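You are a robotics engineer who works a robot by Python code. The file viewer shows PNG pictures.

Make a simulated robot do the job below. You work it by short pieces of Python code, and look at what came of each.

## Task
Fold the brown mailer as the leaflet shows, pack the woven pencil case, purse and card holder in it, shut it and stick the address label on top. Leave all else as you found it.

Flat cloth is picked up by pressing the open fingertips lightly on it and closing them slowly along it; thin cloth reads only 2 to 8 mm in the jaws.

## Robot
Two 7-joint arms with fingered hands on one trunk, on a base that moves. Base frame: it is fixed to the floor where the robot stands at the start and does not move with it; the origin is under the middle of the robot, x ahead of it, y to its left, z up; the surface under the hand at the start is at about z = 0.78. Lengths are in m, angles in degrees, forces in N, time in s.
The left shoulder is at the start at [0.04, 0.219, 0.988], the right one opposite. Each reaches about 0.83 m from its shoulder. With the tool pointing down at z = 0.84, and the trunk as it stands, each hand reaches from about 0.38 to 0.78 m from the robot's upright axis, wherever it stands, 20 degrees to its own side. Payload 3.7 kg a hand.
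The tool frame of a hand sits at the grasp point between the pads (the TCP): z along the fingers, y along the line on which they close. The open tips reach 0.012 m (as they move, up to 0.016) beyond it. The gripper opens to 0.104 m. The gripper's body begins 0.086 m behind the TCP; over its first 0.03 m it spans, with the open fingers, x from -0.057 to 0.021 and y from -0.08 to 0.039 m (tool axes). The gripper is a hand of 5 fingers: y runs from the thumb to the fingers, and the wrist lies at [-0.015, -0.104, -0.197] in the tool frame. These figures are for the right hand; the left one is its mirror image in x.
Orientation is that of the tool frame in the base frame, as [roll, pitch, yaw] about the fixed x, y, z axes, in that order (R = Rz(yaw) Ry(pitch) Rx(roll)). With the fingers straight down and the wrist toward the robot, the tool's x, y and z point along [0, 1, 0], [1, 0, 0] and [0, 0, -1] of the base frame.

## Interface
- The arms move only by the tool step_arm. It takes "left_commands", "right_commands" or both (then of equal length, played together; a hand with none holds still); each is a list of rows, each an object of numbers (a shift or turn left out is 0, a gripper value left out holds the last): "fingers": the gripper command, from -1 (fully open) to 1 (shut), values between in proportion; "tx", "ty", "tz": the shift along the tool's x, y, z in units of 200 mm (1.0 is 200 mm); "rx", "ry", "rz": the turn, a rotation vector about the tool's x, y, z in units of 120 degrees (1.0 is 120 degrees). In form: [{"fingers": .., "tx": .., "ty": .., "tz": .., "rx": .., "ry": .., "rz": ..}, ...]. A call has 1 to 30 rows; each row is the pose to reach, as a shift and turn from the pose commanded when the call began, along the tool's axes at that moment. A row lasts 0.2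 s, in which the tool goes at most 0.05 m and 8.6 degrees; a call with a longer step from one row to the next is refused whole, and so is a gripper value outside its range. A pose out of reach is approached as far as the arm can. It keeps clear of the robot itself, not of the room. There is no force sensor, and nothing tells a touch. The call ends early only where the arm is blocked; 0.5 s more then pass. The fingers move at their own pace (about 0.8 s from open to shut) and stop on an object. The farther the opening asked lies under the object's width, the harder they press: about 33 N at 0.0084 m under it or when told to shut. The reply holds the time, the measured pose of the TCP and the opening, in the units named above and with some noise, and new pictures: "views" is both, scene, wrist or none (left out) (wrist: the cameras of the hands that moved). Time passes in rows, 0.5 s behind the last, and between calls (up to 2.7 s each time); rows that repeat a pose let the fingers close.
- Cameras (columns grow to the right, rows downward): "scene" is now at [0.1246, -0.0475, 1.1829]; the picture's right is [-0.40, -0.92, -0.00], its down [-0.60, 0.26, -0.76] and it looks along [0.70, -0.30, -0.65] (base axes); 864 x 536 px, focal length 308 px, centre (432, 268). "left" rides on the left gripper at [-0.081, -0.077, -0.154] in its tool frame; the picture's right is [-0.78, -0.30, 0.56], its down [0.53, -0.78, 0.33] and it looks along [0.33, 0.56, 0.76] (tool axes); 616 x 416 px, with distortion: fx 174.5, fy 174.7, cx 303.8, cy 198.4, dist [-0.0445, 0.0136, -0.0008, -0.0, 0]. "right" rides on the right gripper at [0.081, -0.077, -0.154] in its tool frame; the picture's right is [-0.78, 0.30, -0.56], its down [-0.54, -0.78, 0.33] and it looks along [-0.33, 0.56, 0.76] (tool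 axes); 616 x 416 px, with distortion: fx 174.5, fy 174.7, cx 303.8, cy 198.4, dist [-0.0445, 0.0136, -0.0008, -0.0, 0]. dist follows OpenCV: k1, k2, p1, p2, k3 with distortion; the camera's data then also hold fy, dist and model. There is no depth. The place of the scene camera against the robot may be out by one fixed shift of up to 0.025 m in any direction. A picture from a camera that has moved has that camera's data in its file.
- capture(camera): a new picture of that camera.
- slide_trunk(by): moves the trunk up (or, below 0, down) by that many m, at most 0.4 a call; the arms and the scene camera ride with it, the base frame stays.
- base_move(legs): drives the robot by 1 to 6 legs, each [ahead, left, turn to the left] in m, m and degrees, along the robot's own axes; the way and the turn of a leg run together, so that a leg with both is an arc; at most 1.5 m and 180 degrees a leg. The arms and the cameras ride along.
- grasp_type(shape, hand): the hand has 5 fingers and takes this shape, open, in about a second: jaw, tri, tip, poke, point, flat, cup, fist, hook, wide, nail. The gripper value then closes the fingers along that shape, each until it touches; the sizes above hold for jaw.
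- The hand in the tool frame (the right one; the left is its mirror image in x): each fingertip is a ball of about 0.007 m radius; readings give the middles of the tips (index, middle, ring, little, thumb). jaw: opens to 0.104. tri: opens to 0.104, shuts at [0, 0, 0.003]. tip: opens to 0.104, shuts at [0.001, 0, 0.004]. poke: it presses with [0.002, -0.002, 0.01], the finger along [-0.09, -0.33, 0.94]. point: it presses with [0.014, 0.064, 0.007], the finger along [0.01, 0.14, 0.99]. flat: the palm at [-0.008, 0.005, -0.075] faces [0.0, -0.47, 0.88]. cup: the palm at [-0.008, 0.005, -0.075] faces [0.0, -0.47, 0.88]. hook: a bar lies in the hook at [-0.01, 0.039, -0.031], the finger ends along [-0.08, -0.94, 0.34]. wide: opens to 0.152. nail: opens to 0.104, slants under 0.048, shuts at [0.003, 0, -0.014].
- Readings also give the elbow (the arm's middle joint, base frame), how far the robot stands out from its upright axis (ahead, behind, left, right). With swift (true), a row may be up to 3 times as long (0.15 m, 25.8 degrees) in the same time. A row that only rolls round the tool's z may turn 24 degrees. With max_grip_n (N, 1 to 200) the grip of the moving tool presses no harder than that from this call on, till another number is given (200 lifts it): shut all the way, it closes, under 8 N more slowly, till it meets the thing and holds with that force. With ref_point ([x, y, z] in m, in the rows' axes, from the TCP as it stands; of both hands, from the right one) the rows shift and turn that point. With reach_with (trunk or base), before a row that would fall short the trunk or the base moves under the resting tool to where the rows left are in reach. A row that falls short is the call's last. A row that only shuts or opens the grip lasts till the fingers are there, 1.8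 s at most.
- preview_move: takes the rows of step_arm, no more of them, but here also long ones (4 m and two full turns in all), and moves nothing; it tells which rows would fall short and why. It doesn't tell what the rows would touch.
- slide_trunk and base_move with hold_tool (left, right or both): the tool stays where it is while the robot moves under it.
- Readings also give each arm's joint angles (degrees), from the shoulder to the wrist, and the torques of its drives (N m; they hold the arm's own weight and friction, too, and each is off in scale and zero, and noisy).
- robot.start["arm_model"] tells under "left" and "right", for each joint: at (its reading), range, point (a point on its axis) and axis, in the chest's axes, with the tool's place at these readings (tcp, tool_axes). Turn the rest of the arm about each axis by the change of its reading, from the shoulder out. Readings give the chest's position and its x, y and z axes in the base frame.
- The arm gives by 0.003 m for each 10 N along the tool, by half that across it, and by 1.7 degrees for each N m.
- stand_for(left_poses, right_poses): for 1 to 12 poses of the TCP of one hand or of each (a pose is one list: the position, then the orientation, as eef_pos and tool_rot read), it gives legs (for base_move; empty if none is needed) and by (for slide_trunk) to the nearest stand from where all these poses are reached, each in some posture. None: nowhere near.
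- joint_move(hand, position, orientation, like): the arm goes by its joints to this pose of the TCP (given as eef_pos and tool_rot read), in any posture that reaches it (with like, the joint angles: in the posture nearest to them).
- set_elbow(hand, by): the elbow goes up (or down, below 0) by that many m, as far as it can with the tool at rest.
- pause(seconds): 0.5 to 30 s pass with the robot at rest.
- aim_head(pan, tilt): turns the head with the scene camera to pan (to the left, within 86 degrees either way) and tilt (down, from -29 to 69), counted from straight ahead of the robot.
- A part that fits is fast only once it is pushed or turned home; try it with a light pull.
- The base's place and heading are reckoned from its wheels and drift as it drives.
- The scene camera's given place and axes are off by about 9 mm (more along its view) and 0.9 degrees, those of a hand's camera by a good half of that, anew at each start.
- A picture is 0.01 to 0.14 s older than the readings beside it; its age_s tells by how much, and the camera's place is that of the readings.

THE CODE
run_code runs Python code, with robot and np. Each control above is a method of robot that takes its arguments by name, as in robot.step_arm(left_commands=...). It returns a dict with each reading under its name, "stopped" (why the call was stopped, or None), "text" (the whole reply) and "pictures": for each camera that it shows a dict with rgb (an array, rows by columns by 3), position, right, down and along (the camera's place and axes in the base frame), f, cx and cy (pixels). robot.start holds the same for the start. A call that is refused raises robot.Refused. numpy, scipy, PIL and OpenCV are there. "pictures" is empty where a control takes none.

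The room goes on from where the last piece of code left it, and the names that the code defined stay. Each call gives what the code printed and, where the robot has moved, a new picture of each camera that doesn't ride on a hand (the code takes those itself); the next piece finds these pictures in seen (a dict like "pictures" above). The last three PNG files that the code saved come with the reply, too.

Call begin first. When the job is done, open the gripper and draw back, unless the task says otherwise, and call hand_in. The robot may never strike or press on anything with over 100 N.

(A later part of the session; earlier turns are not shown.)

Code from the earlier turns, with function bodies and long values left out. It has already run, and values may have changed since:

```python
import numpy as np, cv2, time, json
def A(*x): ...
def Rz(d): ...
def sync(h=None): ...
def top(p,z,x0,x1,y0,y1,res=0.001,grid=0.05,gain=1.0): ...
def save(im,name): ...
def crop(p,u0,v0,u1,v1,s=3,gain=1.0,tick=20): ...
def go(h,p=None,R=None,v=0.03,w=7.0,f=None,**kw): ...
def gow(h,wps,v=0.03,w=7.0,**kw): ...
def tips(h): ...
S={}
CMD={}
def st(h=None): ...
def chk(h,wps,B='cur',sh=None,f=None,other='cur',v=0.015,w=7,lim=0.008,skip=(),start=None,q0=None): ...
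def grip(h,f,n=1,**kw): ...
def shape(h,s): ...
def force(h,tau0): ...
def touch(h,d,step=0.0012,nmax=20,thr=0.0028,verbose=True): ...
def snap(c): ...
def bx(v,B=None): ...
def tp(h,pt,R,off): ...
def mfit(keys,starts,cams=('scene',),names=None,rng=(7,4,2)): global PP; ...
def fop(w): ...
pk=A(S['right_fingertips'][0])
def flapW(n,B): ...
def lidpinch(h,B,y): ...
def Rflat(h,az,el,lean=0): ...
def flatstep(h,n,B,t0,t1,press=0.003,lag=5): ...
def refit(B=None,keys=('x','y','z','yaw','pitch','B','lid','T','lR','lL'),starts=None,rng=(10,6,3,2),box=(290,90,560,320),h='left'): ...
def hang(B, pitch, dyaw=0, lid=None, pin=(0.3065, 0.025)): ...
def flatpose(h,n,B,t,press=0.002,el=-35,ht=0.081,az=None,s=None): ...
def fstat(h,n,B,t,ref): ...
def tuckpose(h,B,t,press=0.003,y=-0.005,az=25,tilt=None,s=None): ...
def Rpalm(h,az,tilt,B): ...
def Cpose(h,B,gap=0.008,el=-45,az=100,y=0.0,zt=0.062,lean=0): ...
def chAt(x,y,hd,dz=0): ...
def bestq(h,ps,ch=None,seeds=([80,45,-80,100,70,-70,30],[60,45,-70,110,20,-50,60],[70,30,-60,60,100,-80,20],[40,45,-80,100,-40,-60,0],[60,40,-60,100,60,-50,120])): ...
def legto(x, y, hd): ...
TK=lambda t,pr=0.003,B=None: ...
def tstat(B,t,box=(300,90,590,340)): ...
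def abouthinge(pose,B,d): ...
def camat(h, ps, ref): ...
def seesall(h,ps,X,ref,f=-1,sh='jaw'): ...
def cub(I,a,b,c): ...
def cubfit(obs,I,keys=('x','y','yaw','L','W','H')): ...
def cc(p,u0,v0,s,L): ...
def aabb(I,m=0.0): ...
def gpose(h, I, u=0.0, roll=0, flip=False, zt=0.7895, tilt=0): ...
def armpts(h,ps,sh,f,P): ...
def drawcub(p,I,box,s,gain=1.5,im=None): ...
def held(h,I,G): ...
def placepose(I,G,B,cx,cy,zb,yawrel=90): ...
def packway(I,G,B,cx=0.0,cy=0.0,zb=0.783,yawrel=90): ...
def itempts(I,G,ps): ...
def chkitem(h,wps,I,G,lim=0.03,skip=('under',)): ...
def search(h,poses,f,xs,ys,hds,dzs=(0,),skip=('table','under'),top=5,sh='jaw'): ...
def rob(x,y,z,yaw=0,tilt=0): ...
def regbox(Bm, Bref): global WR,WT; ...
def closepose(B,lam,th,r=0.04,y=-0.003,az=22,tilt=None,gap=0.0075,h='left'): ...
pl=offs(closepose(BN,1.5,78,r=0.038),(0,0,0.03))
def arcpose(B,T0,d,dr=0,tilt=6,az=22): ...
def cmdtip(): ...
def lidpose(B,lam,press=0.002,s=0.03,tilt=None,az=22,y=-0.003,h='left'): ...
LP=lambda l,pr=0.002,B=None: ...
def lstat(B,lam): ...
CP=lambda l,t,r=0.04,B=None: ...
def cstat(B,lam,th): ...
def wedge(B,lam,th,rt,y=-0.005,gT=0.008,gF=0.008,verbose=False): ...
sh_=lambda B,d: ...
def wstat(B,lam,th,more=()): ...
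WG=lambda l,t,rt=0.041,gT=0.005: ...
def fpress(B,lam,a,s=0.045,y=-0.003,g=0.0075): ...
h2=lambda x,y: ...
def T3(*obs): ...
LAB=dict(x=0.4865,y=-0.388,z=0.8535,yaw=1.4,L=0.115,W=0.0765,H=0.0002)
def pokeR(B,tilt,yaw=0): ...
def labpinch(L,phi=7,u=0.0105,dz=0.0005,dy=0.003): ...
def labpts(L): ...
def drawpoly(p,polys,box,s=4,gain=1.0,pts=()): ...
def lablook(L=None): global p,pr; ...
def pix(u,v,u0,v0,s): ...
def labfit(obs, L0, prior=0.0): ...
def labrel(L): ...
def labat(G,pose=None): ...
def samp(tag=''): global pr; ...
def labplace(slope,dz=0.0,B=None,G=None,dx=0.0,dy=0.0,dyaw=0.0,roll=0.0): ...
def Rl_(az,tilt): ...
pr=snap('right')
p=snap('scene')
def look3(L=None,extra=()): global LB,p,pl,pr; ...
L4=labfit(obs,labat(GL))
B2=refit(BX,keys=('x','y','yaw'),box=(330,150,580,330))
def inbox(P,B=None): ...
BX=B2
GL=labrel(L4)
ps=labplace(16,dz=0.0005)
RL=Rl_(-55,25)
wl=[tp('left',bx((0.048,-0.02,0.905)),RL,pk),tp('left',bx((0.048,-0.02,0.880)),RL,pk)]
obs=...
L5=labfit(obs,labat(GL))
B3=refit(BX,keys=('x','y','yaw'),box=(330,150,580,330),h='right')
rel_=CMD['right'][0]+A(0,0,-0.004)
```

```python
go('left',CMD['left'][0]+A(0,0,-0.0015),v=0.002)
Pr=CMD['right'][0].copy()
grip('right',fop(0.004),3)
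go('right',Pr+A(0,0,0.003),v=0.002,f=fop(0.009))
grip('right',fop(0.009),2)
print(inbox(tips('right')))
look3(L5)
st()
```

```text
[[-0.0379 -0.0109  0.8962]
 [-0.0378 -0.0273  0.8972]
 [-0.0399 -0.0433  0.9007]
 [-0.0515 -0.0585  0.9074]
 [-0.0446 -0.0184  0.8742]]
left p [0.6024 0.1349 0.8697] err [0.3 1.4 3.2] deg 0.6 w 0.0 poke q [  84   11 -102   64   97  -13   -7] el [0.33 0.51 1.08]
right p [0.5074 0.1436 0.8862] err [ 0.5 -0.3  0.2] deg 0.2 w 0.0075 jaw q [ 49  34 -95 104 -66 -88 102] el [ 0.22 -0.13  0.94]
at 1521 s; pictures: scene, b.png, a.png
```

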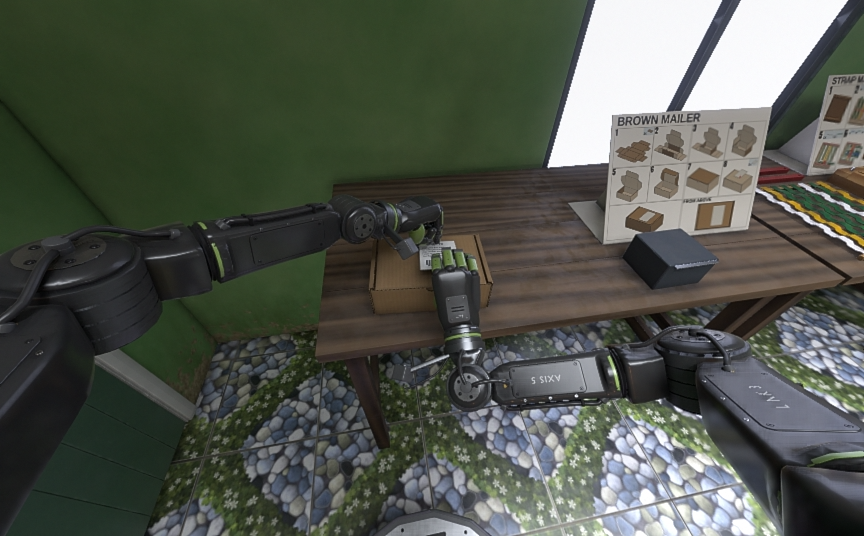

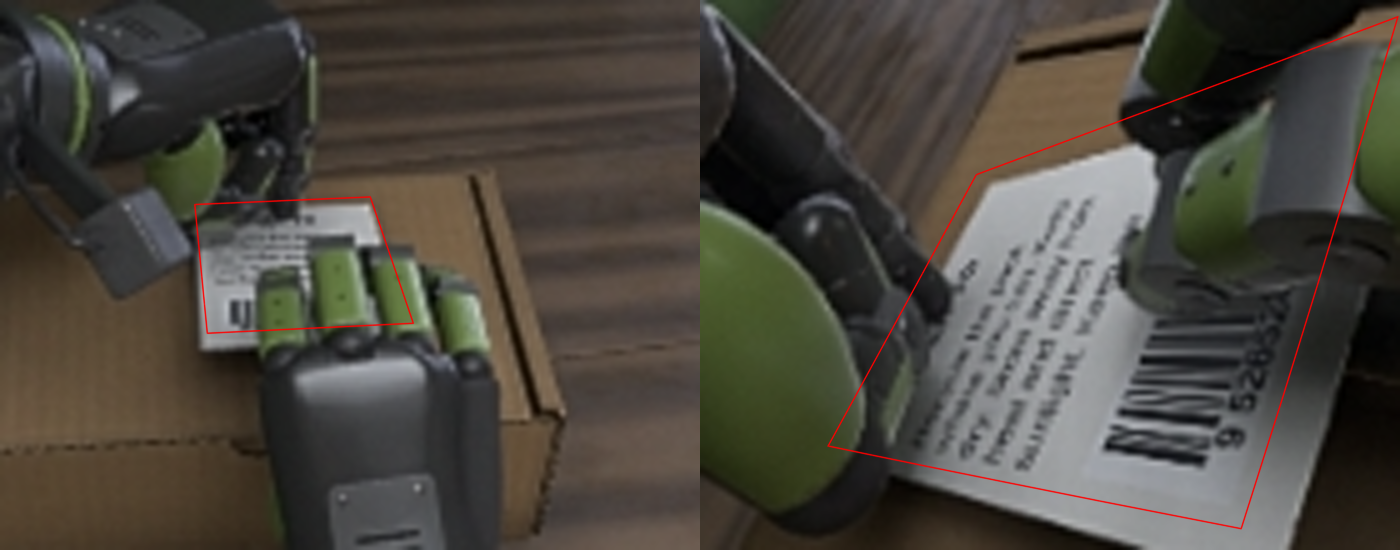

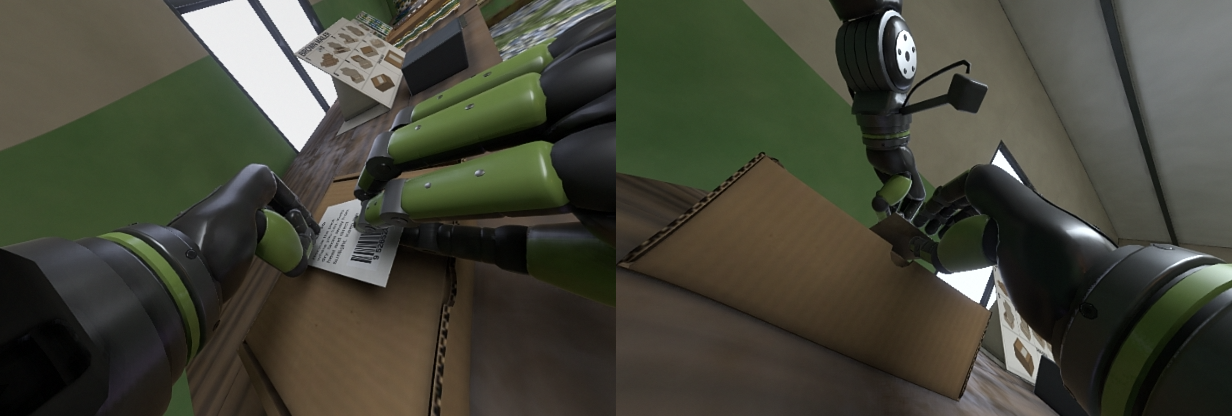

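```python
Pr=CMD['right'][0].copy(); ex=Rz(BX['yaw'])@A(1,0,0)
go('right',Pr-ex*0.03,v=0.004)
print(inbox(tips('right')[4]))
LT=dict(LAB,x=bx((0,-0.02,0))[0],y=bx((0,-0.02,0))[1],z=0.8575,yaw=BX['yaw'])
look3(LT)
st()
```

```text
[-0.0734 -0.0191  0.8734]
left p [0.6023 0.1353 0.8664] err [ 0.3  1.8 -0.1] deg 0.2 w 0.0 poke q [  84   10 -102   64   97  -13   -7] el [0.33 0.5  1.08]
right p [0.4787 0.1454 0.8854] err [ 1.7 -1.  -0.6] deg 0.2 w 0.0067 jaw q [ 46  34 -96 109 -69 -91  99] el [ 0.21 -0.13  0.93]
at 1523 s; pictures: scene, b.png, a.png
```

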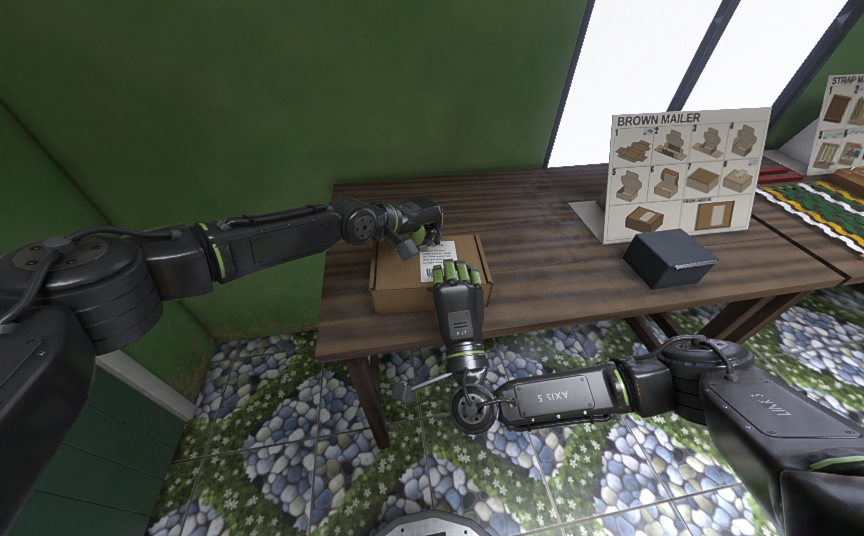

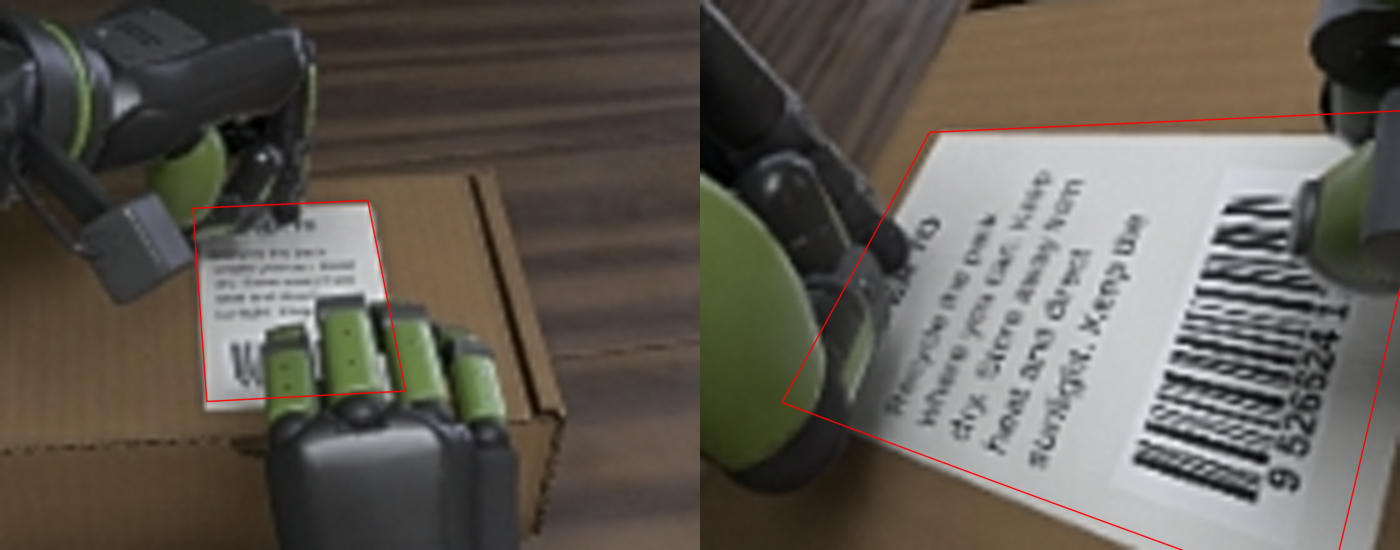

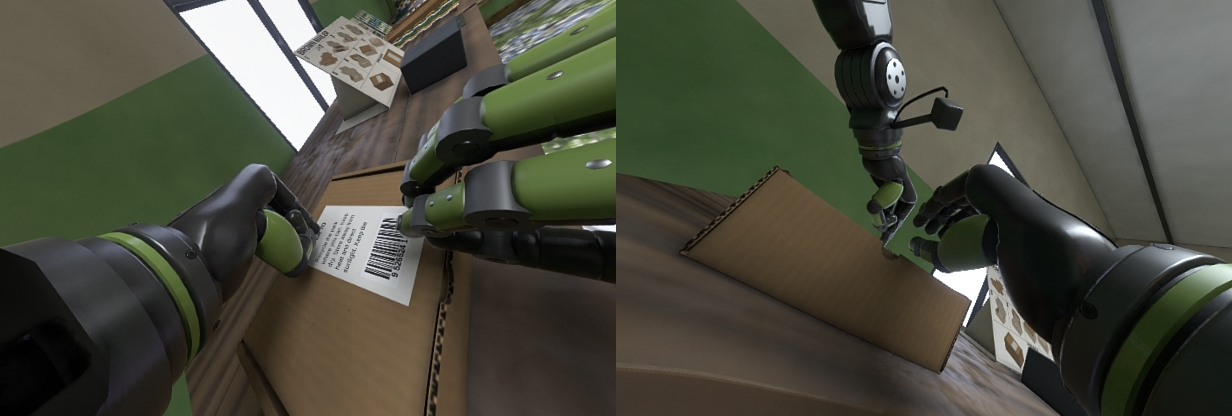

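```python
Pr,Rr=CMD['right']
wps=[(Pr+A(-0.015,-0.01,0.02),Rr),(A(0.46,-0.06,0.93),Rr)]
print(chk('right',wps))
gow('right',wps,v=0.02)
def hover(x,y,z,v=0.008,R=None): go('left',*tp('left',bx((x,y,z)),RL if R is None else R,pk),v=v)
go('left',CMD['left'][0]+A(0,0,0.012),v=0.004)
hover(0.0,-0.0225,0.878,0.012); hover(0.0,-0.0225,0.869,0.004)
tauL=A(S['left_joint torques'])
touch('left',A(0,0,-1),step=0.0015,nmax=10,thr=0.004)
st('left'); print(inbox(tips('left')[0]), force('left',tauL).round(1))
look3(LT)
```

```text
r [0.462 0.136 0.906] m28  
r [ 0.46 -0.06  0.93] m22  
[ -7.0701  59.5603 -27.1881 120.0361 -83.6562 -52.3228 118.0053]
lag/force/finger 0.4/-0N/0.0 0.5/0N/0.0 0.5/0N/0.0 2.5/1N/1.6 2.4/2N/1.6 3.5/4N/0.8 5.0/8N/0.8 at [0.5529 0.1376 0.8639]
tips [0.552  0.1344 0.8613] [0.5462 0.1616 0.9055] [0.5359 0.1503 0.8994]
left p [0.5529 0.1376 0.8639] err [ 0.7 -0.2  3.4] deg 0.5 w 0.0 poke q [  82   17 -100   80   56  -16   32] el [0.32 0.54 1.07]
[ 0.0007 -0.0227  0.8613] [-0.7  2.5  7.5]
at 1533 s; pictures: scene, b.png, a.png
```

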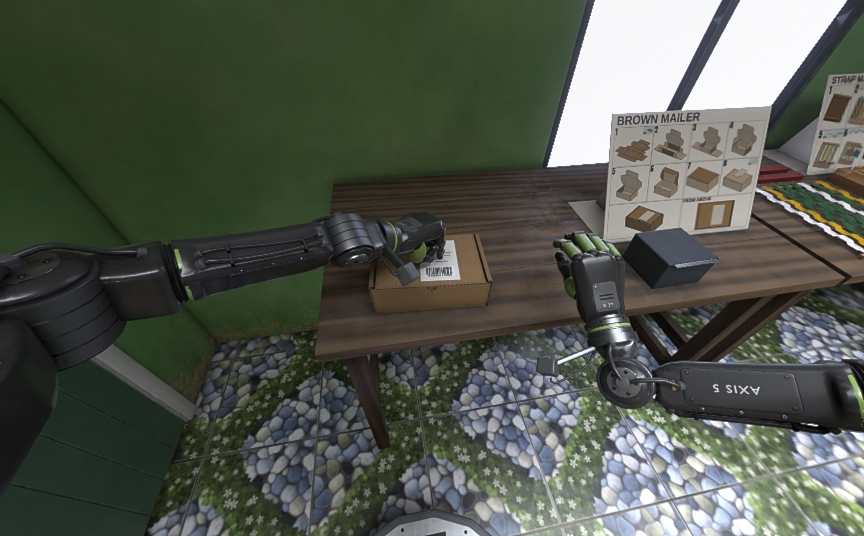

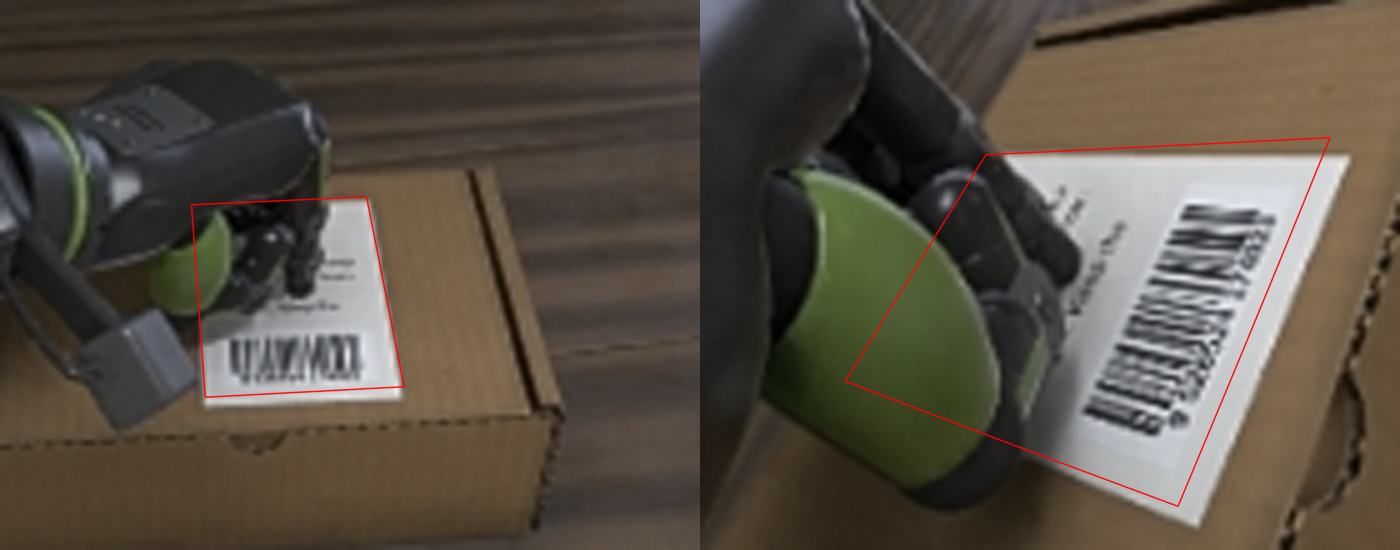

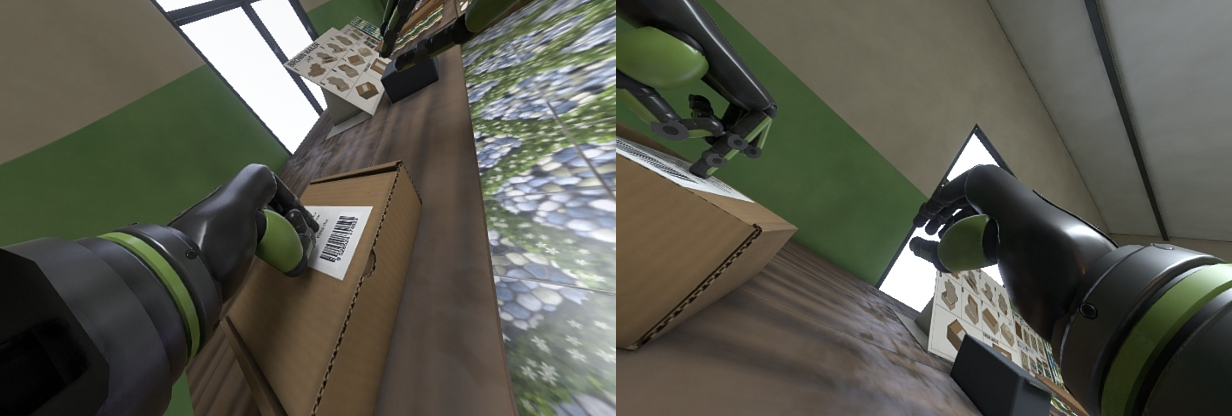

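```python
go('left',CMD['left'][0]+A(0,0,-0.0008),v=0.002); robot.pause(seconds=1.5)
def presspt(x,y,zc=0.8585):
    go('left',A(*CMD['left'][0][:2],0.877),v=0.006)
    hover(x,y,0.874,0.012); hover(x,y,0.868,0.004)
    t0=A(S['left_joint torques'])
    touch('left',A(0,0,-1),step=0.0015,nmax=9,thr=0.004,verbose=False)
    grip('left',1.0,3)
    print((x,y),inbox(tips('left')[0]),force('left',t0).round(1))
for x,y in [(-0.045,-0.0225),(-0.045,0.003),(-0.045,-0.048),(-0.002,-0.048),(-0.002,0.003)]:
    presspt(x,y)
look3(LT)
```

```text
(-0.045, -0.0225) [-0.0524 -0.019   0.8613] [ 3.8 -2.2  8.3]
(-0.045, 0.003) [-0.0442  0.0031  0.8608] [-0.6  3.1  7.8]
(-0.045, -0.048) [-0.0464 -0.0475  0.8608] [ 0.5 -0.   5.5]
(-0.002, -0.048) [ 0.0004 -0.0492  0.8614] [-0.8  2.9  8.5]
(-0.002, 0.003) [-0.0008  0.0017  0.8624] [0.4 0.7 9.4]
at 1572 s; pictures: scene, b.png, a.png
```

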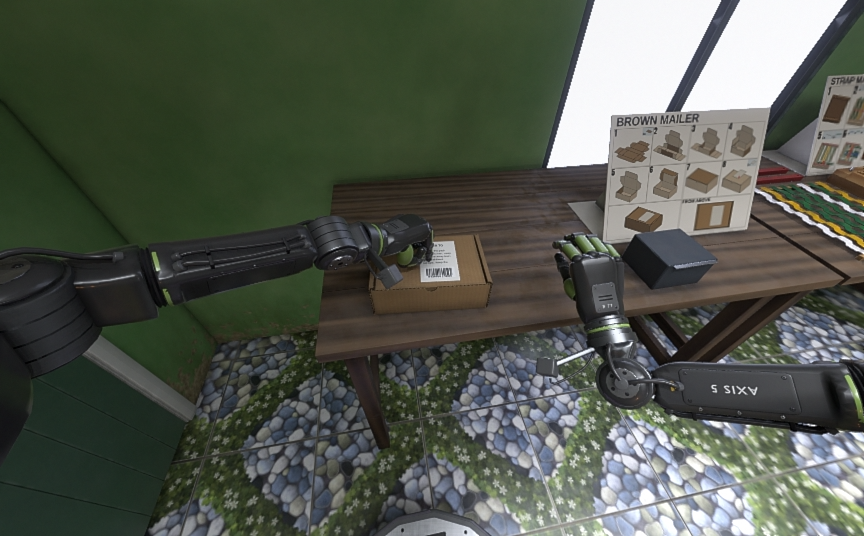

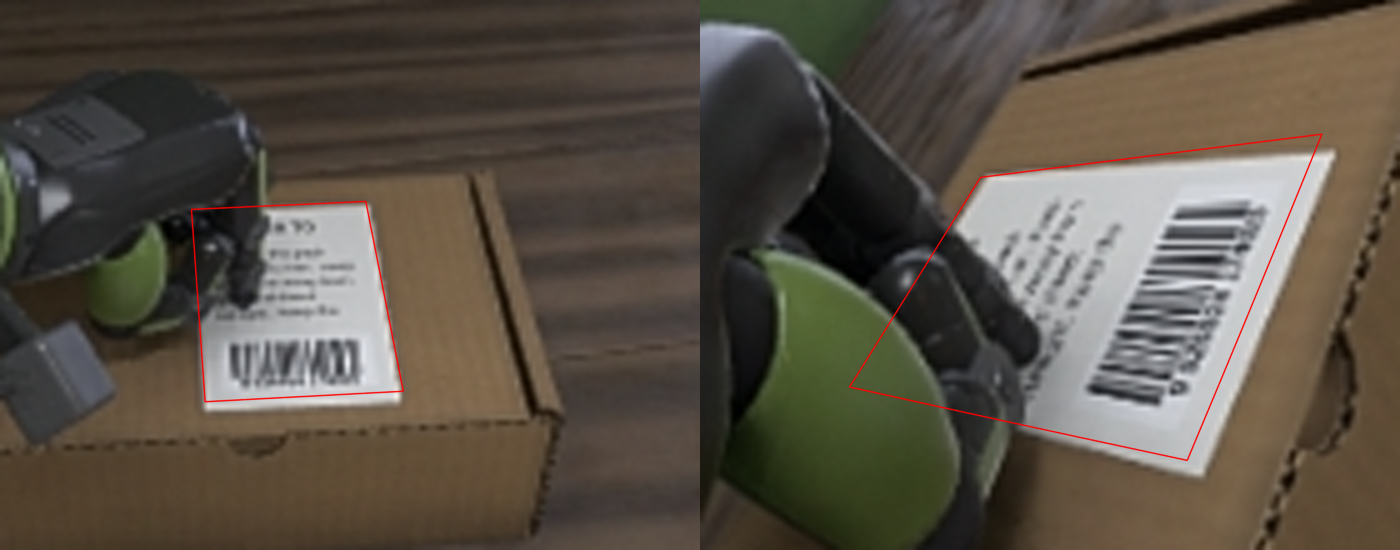

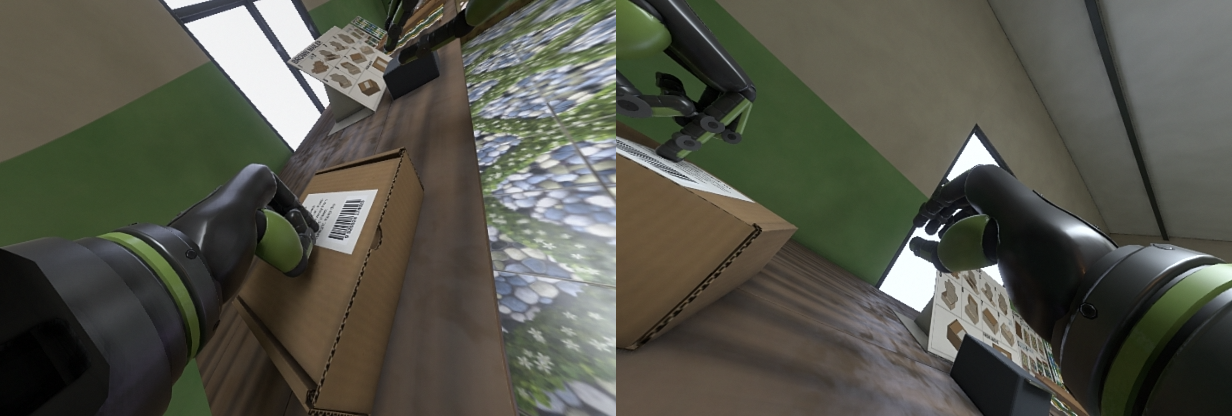

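```python
for x,y in [(0.042,0.003),(0.042,-0.0225),(0.042,-0.048),(0.02,-0.0225),(-0.022,-0.0225)]:
    presspt(x,y)
go('left',A(*CMD['left'][0][:2],0.885),v=0.006)
look3(LT)
```

```text
(0.042, 0.003) [0.0449 0.0007 0.864 ] [-0.7  1.1  5.3]
(0.042, -0.0225) [ 0.0442 -0.0227  0.8617] [ 0.9 -0.7  9.3]
(0.042, -0.048) [ 0.0454 -0.0481  0.863 ] [-0.9  0.  10.8]
(0.02, -0.0225) [ 0.022  -0.023   0.8618] [ 0.4 -1.8  7.3]
(-0.022, -0.0225) [-0.0186 -0.0265  0.8624] [ 2.4 -1.6  9.8]
at 1608 s; pictures: scene, b.png, a.png
```

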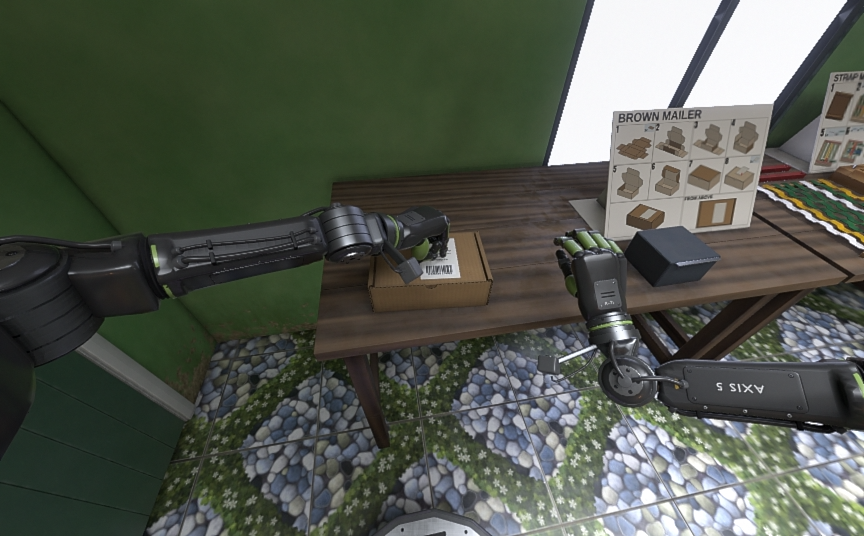

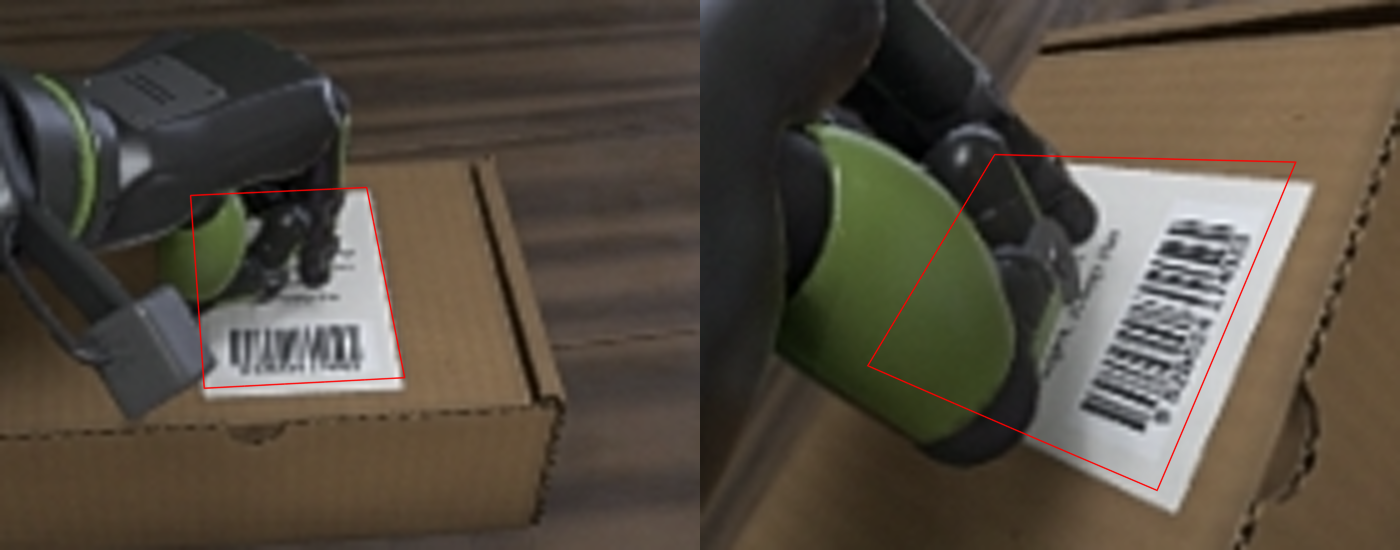

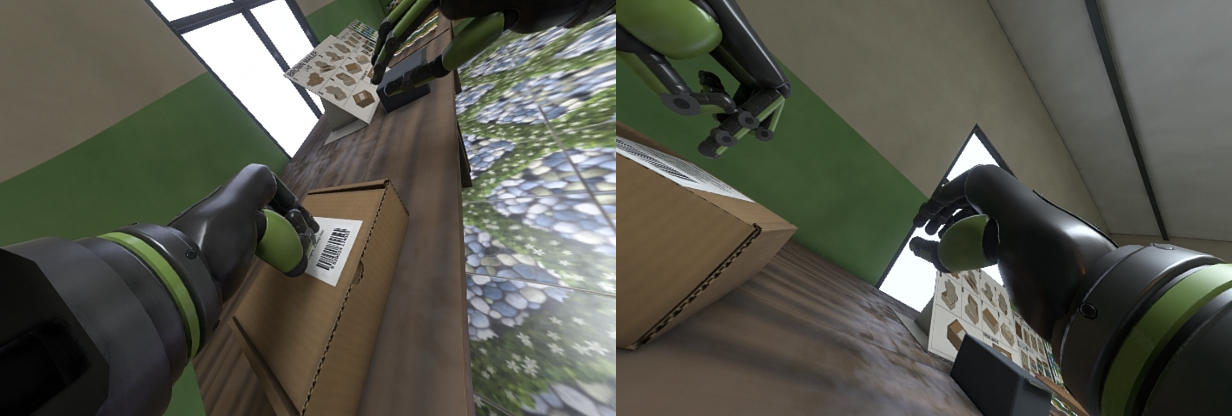

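```python
hover(0.02,0.06,0.90,0.015)
pl0=snap('left'); p0=snap('scene'); pr0=snap('right')
hover(0.0,0.032,0.874,0.012); hover(0.0,0.032,0.867,0.004)
t0=A(S['left_joint torques'])
touch('left',A(0,0,-1),step=0.001,nmax=8,thr=0.0022)
print(inbox(tips('left')[0]),force('left',t0).round(1))
ey=Rz(BX['yaw'])@A(0,1,0); Pl=CMD['left'][0].copy()
for s in (0.008,0.016,0.024,0.032):
    go('left',Pl-ey*s,v=0.003); print(s,inbox(tips('left')[0]),force('left',t0).round(1))
go('left',A(*CMD['left'][0][:2],0.885),v=0.006)
hover(0.02,0.06,0.90,0.015)
pl1=snap('left'); p1=snap('scene'); pr1=snap('right')
def tv(p): return top(p,0.856,0.46,0.64,0.02,0.30,res=0.0004,grid=0.02)
save(np.vstack([np.hstack([np.array(tv(p0)),np.array(tv(p1))]),np.hstack([np.array(tv(pl0)),np.array(tv(pl1))])]),'b')
```

```text
lag/force/finger 0.4/-1N/0.0 1.1/-1N/0.0 0.2/-1N/0.0 1.4/-0N/0.0 1.7/1N/1.2 2.5/3N/2.1 at [0.5574 0.1896 0.8639]
tips [0.5576 0.1863 0.862 ] [0.5509 0.2132 0.9057] [0.5406 0.202  0.8995]
[0.0017 0.0295 0.862 ] [ 1.7 -1.1  3.3]
0.008 [0.0016 0.0219 0.8625] [ 1.9 -0.4  3.2]
0.016 [0.0015 0.0146 0.8617] [ 4.  -1.1  3.8]
0.024 [0.002  0.007  0.8624] [1.9 0.  3.8]
0.032 [ 0.0031 -0.0001  0.8601] [2.3 0.6 4. ]
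at 1622 s; pictures: scene, b.png
```

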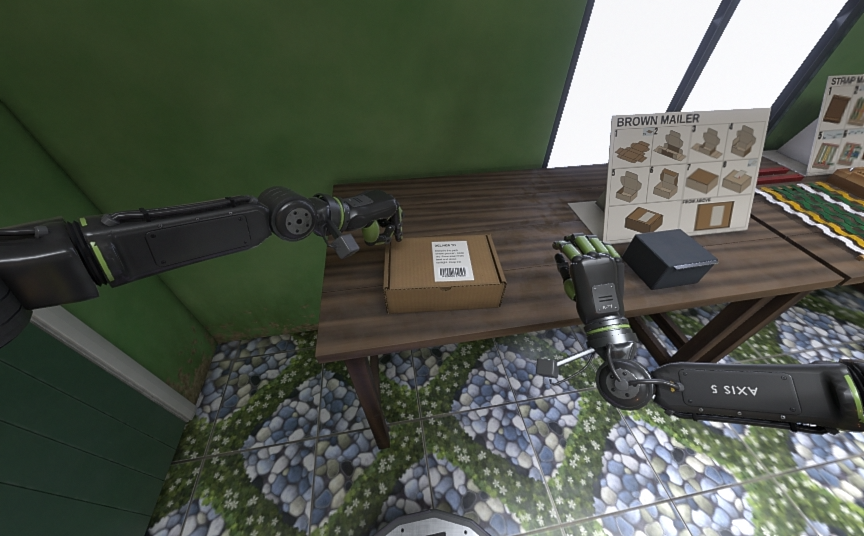

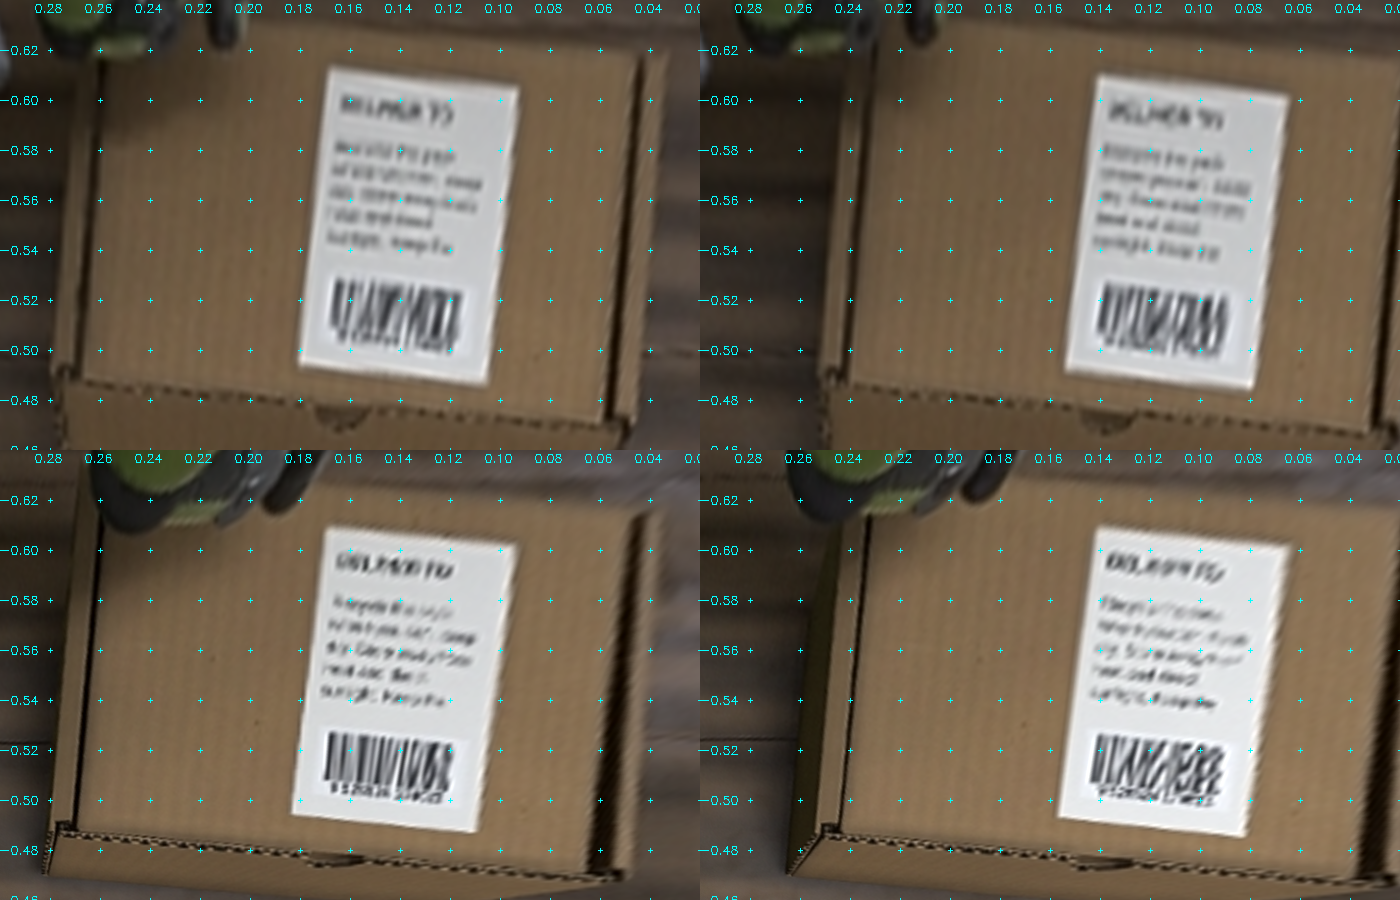

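```python
Bold=dict(BX)
BX=refit(dict(BX,y=BX['y']-0.027,x=BX['x']-0.002),keys=('x','y','yaw'),box=(330,150,580,330))
hover(0.0,-0.01,0.874,0.012); hover(0.0,-0.01,0.868,0.004)
t0=A(S['left_joint torques'])
touch('left',A(0,0,-1),step=0.001,nmax=9,thr=0.002)
print(inbox(tips('left')[0]),force('left',t0).round(1))
Pl=CMD['left'][0].copy()
for s in (0.006,0.012):
    go('left',Pl+ey*s,v=0.003); print(s,inbox(tips('left')[0]),force('left',t0).round(1))
p2=snap('scene'); pl2=snap('left')
save(np.vstack([np.hstack([np.array(tv(p1)),np.array(tv(p2))]),np.hstack([np.array(tv(pl1)),np.array(tv(pl2))])]),'b')
```

```text
mfit {'x': 0.5498, 'y': 0.1304, 'yaw': -4.8} scores [0.8]
lag/force/finger 1.2/-1N/0.0 -0.2/1N/0.0 0.9/-0N/0.0 0.8/2N/0.0 1.1/1N/0.0 2.0/5N/0.5 at [0.5508 0.1202 0.8647]
tips [0.55   0.1178 0.8627] [0.5442 0.1441 0.9064] [0.5339 0.1328 0.9003]
[ 0.0012 -0.0126  0.8627] [-0.9  1.5  4.5]
0.006 [ 0.0022 -0.0084  0.8624] [ 1.1 -2.3  2.8]
0.012 [ 0.0034 -0.001   0.8609] [-0.1 -1.3  2.8]
at 1630 s; pictures: scene, a.png, b.png
```

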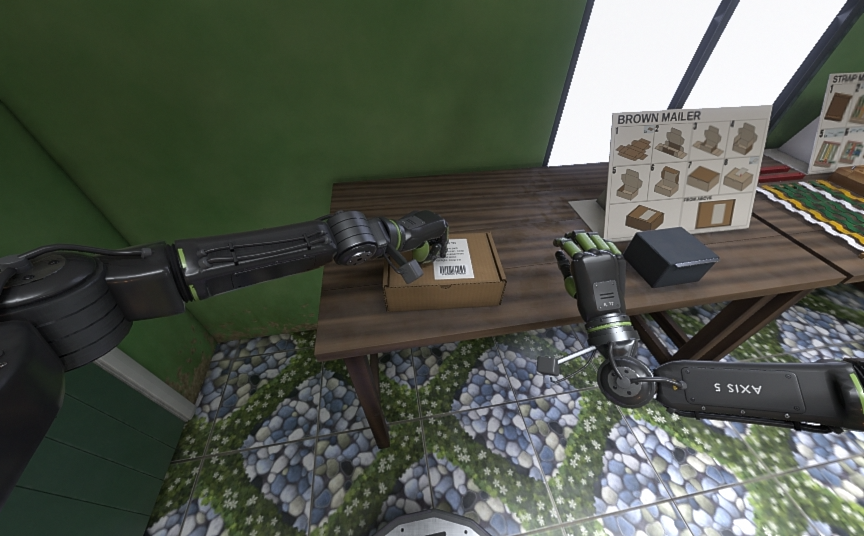

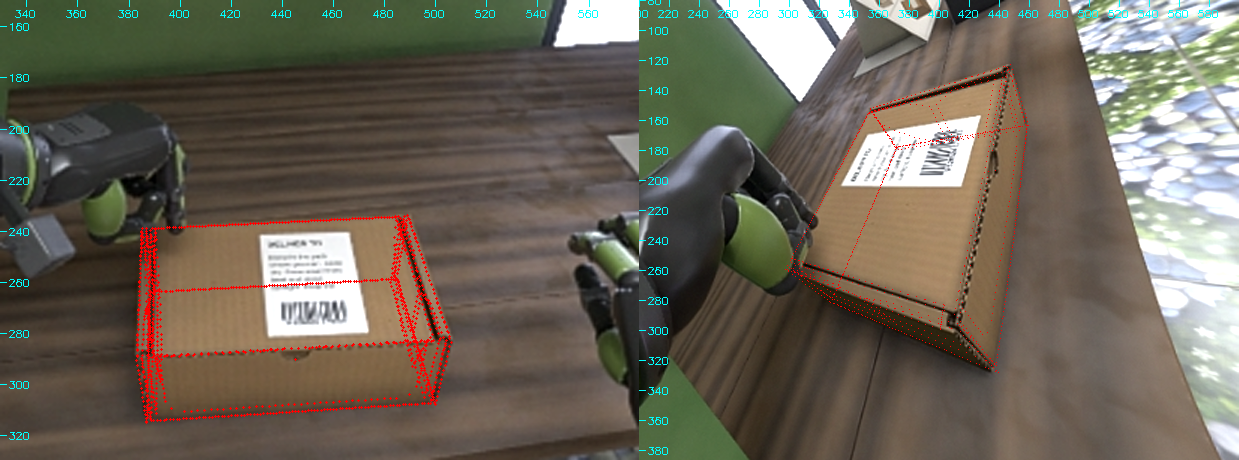

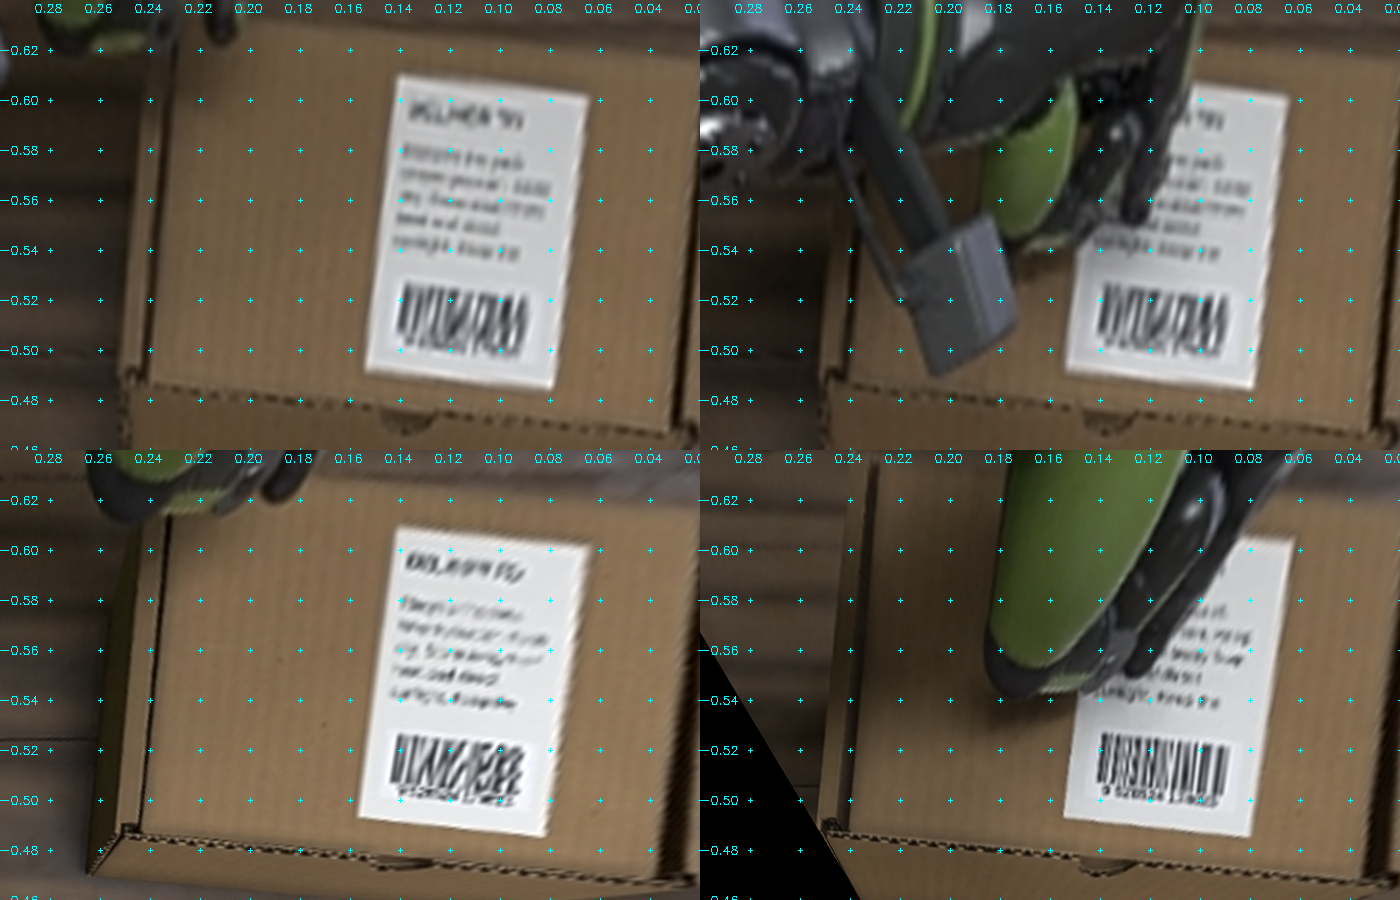

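```python
go('left',A(*CMD['left'][0][:2],0.877),v=0.006)
hover(0.0,-0.035,0.874,0.012); hover(0.0,-0.035,0.868,0.004)
t0=A(S['left_joint torques'])
touch('left',A(0,0,-1),step=0.0012,nmax=9,thr=0.004)
print(inbox(tips('left')[0]),force('left',t0).round(1))
Pl=CMD['left'][0].copy()
for s in (0.01,0.02,0.03):
    go('left',Pl+ey*s,v=0.003); print(s,inbox(tips('left')[0]),force('left',t0).round(1))
go('left',A(*CMD['left'][0][:2],0.885),v=0.006)
go('left',*tp('left',bx((0.02,0.06,0.90),Bold),RL,pk),v=0.015)
p2=snap('scene'); pl2=snap('left')
save(np.vstack([np.hstack([np.array(tv(p1)),np.array(tv(p2))]),np.hstack([np.array(tv(pl1)),np.array(tv(pl2))])]),'b')
```

```text
lag/force/finger -0.9/-2N/0.0 -1.8/-1N/0.0 -1.6/-0N/0.0 0.1/-2N/0.0 1.2/-1N/2.3 2.5/1N/2.3 3.3/3N/2.9 4.4/6N/2.9 at [0.5502 0.0951 0.8644]
tips [0.5504 0.092  0.8614] [0.5437 0.119  0.906 ] [0.5334 0.1077 0.9   ]
[ 0.0038 -0.0382  0.8614] [1.  0.  5.9]
0.01 [ 0.0039 -0.0303  0.8603] [ 3.4 -6.3  3.3]
0.02 [ 0.0031 -0.022   0.8605] [ 3.1 -6.3  5. ]
0.03 [ 0.0023 -0.0103  0.8607] [ 4.3 -7.2  3.4]
at 1644 s; pictures: scene, b.png
```

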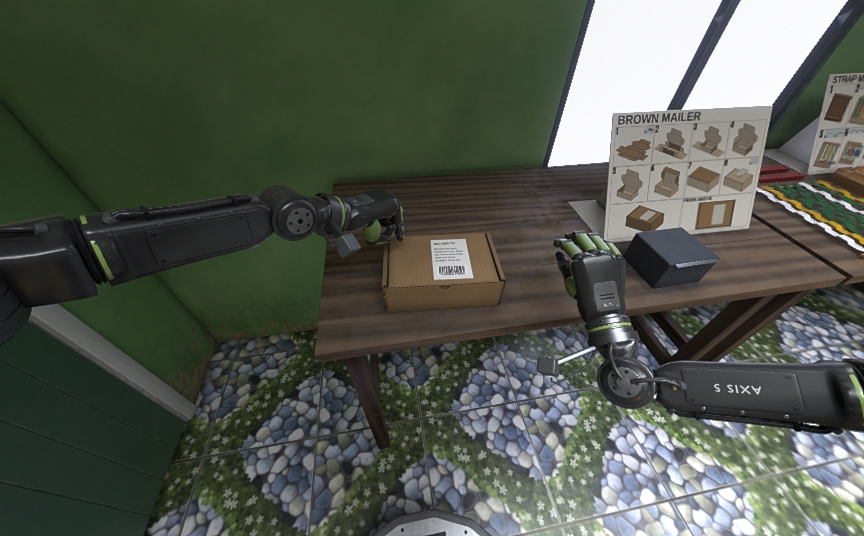

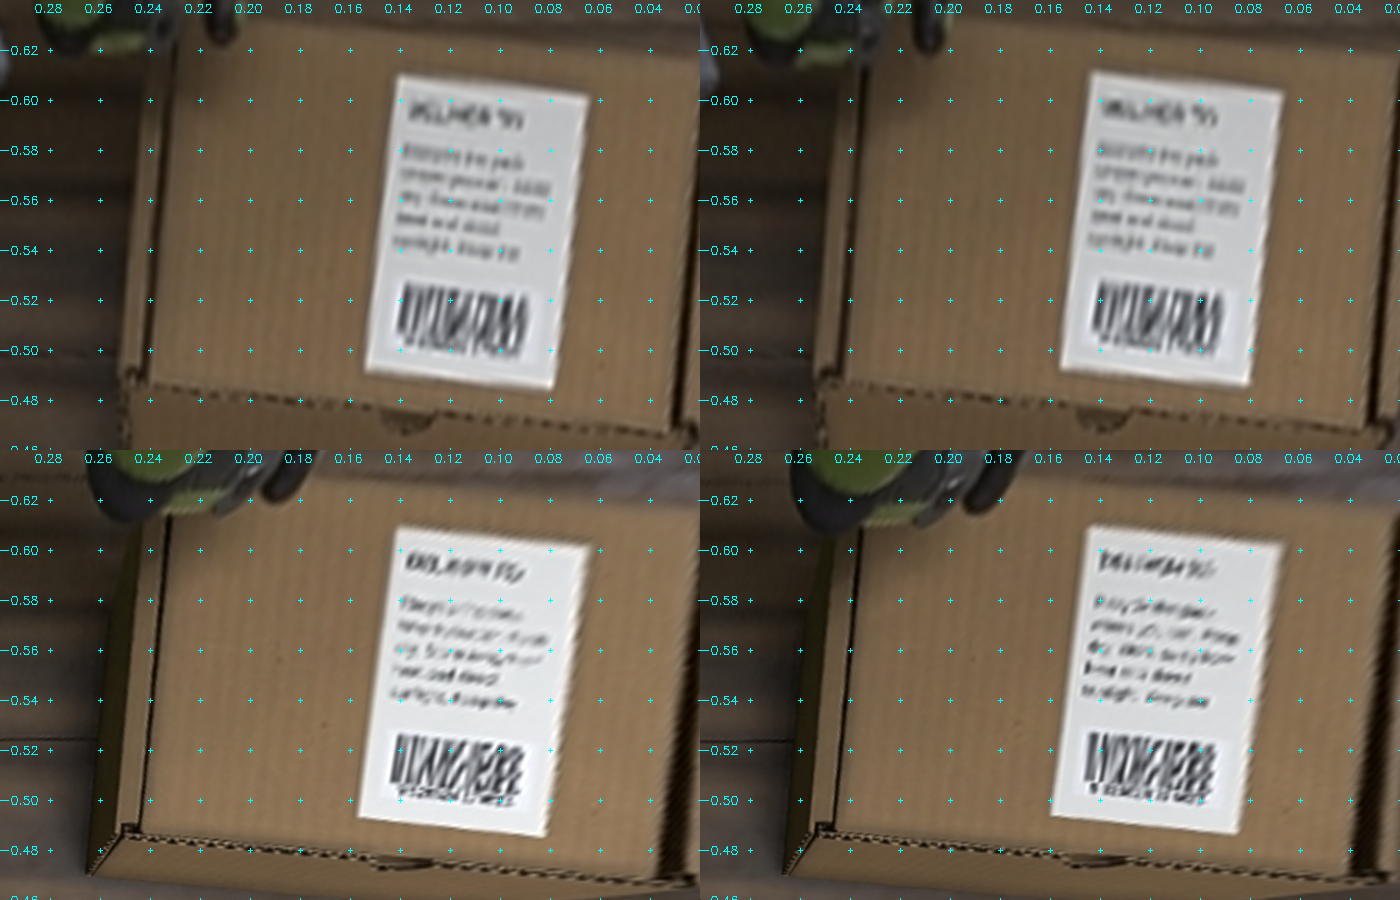

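```python
Pl,Rl0=CMD['left']
wl=[(Pl+A(0,0.02,0.06),Rl0),(A(0.50,0.40,1.0),Rl_(-25,25))]
print(chk('left',wl))
gow('left',wl,v=0.03)
Pr,Rr=CMD['right']
wr=[(A(0.44,-0.12,0.99),Rr)]
print(chk('right',wr))
gow('right',wr,v=0.025)
shape('left','jaw')
grip('left',-1.0,5,max_grip_n=200); grip('right',-1.0,5,max_grip_n=200)
robot.pause(seconds=15)
sync(); st()
BX=refit(BX,keys=('x','y','yaw','B','lid'),box=(340,190,560,330))
p=PP['scene']; save(crop(p,360,210,530,330,7,gain=1.3),'b')
```

```text
l [0.579 0.238 0.962] m49  
l [0.5 0.4 1. ] m22  
[ 65.9715  55.9902 -55.9823 121.5816  48.2229 -57.7634  40.5756]
r [ 0.44 -0.12  0.99] m17  
[  7.6204  88.8252 -47.9499 126.1693 -72.3023 -69.0534 131.9214]
left p [0.5002 0.3968 1.0023] err [0. 0. 0.] deg 0.0 w 0.1001 jaw q [ 102   60 -100  122   46  -42   59] el [0.18 0.73 1.15]
right p [ 0.4407 -0.1226  0.9903] err [0. 0. 0.] deg 0.0 w 0.1014 jaw q [ 53  89 -93 127 -71 -70 132] el [ 0.04 -0.29  1.1 ]
mfit {'x': 0.5516, 'y': 0.1323, 'yaw': -4.9, 'B': 90.0, 'lid': 92.2} scores [0.84]
at 1667 s; pictures: scene, a.png, b.png
```

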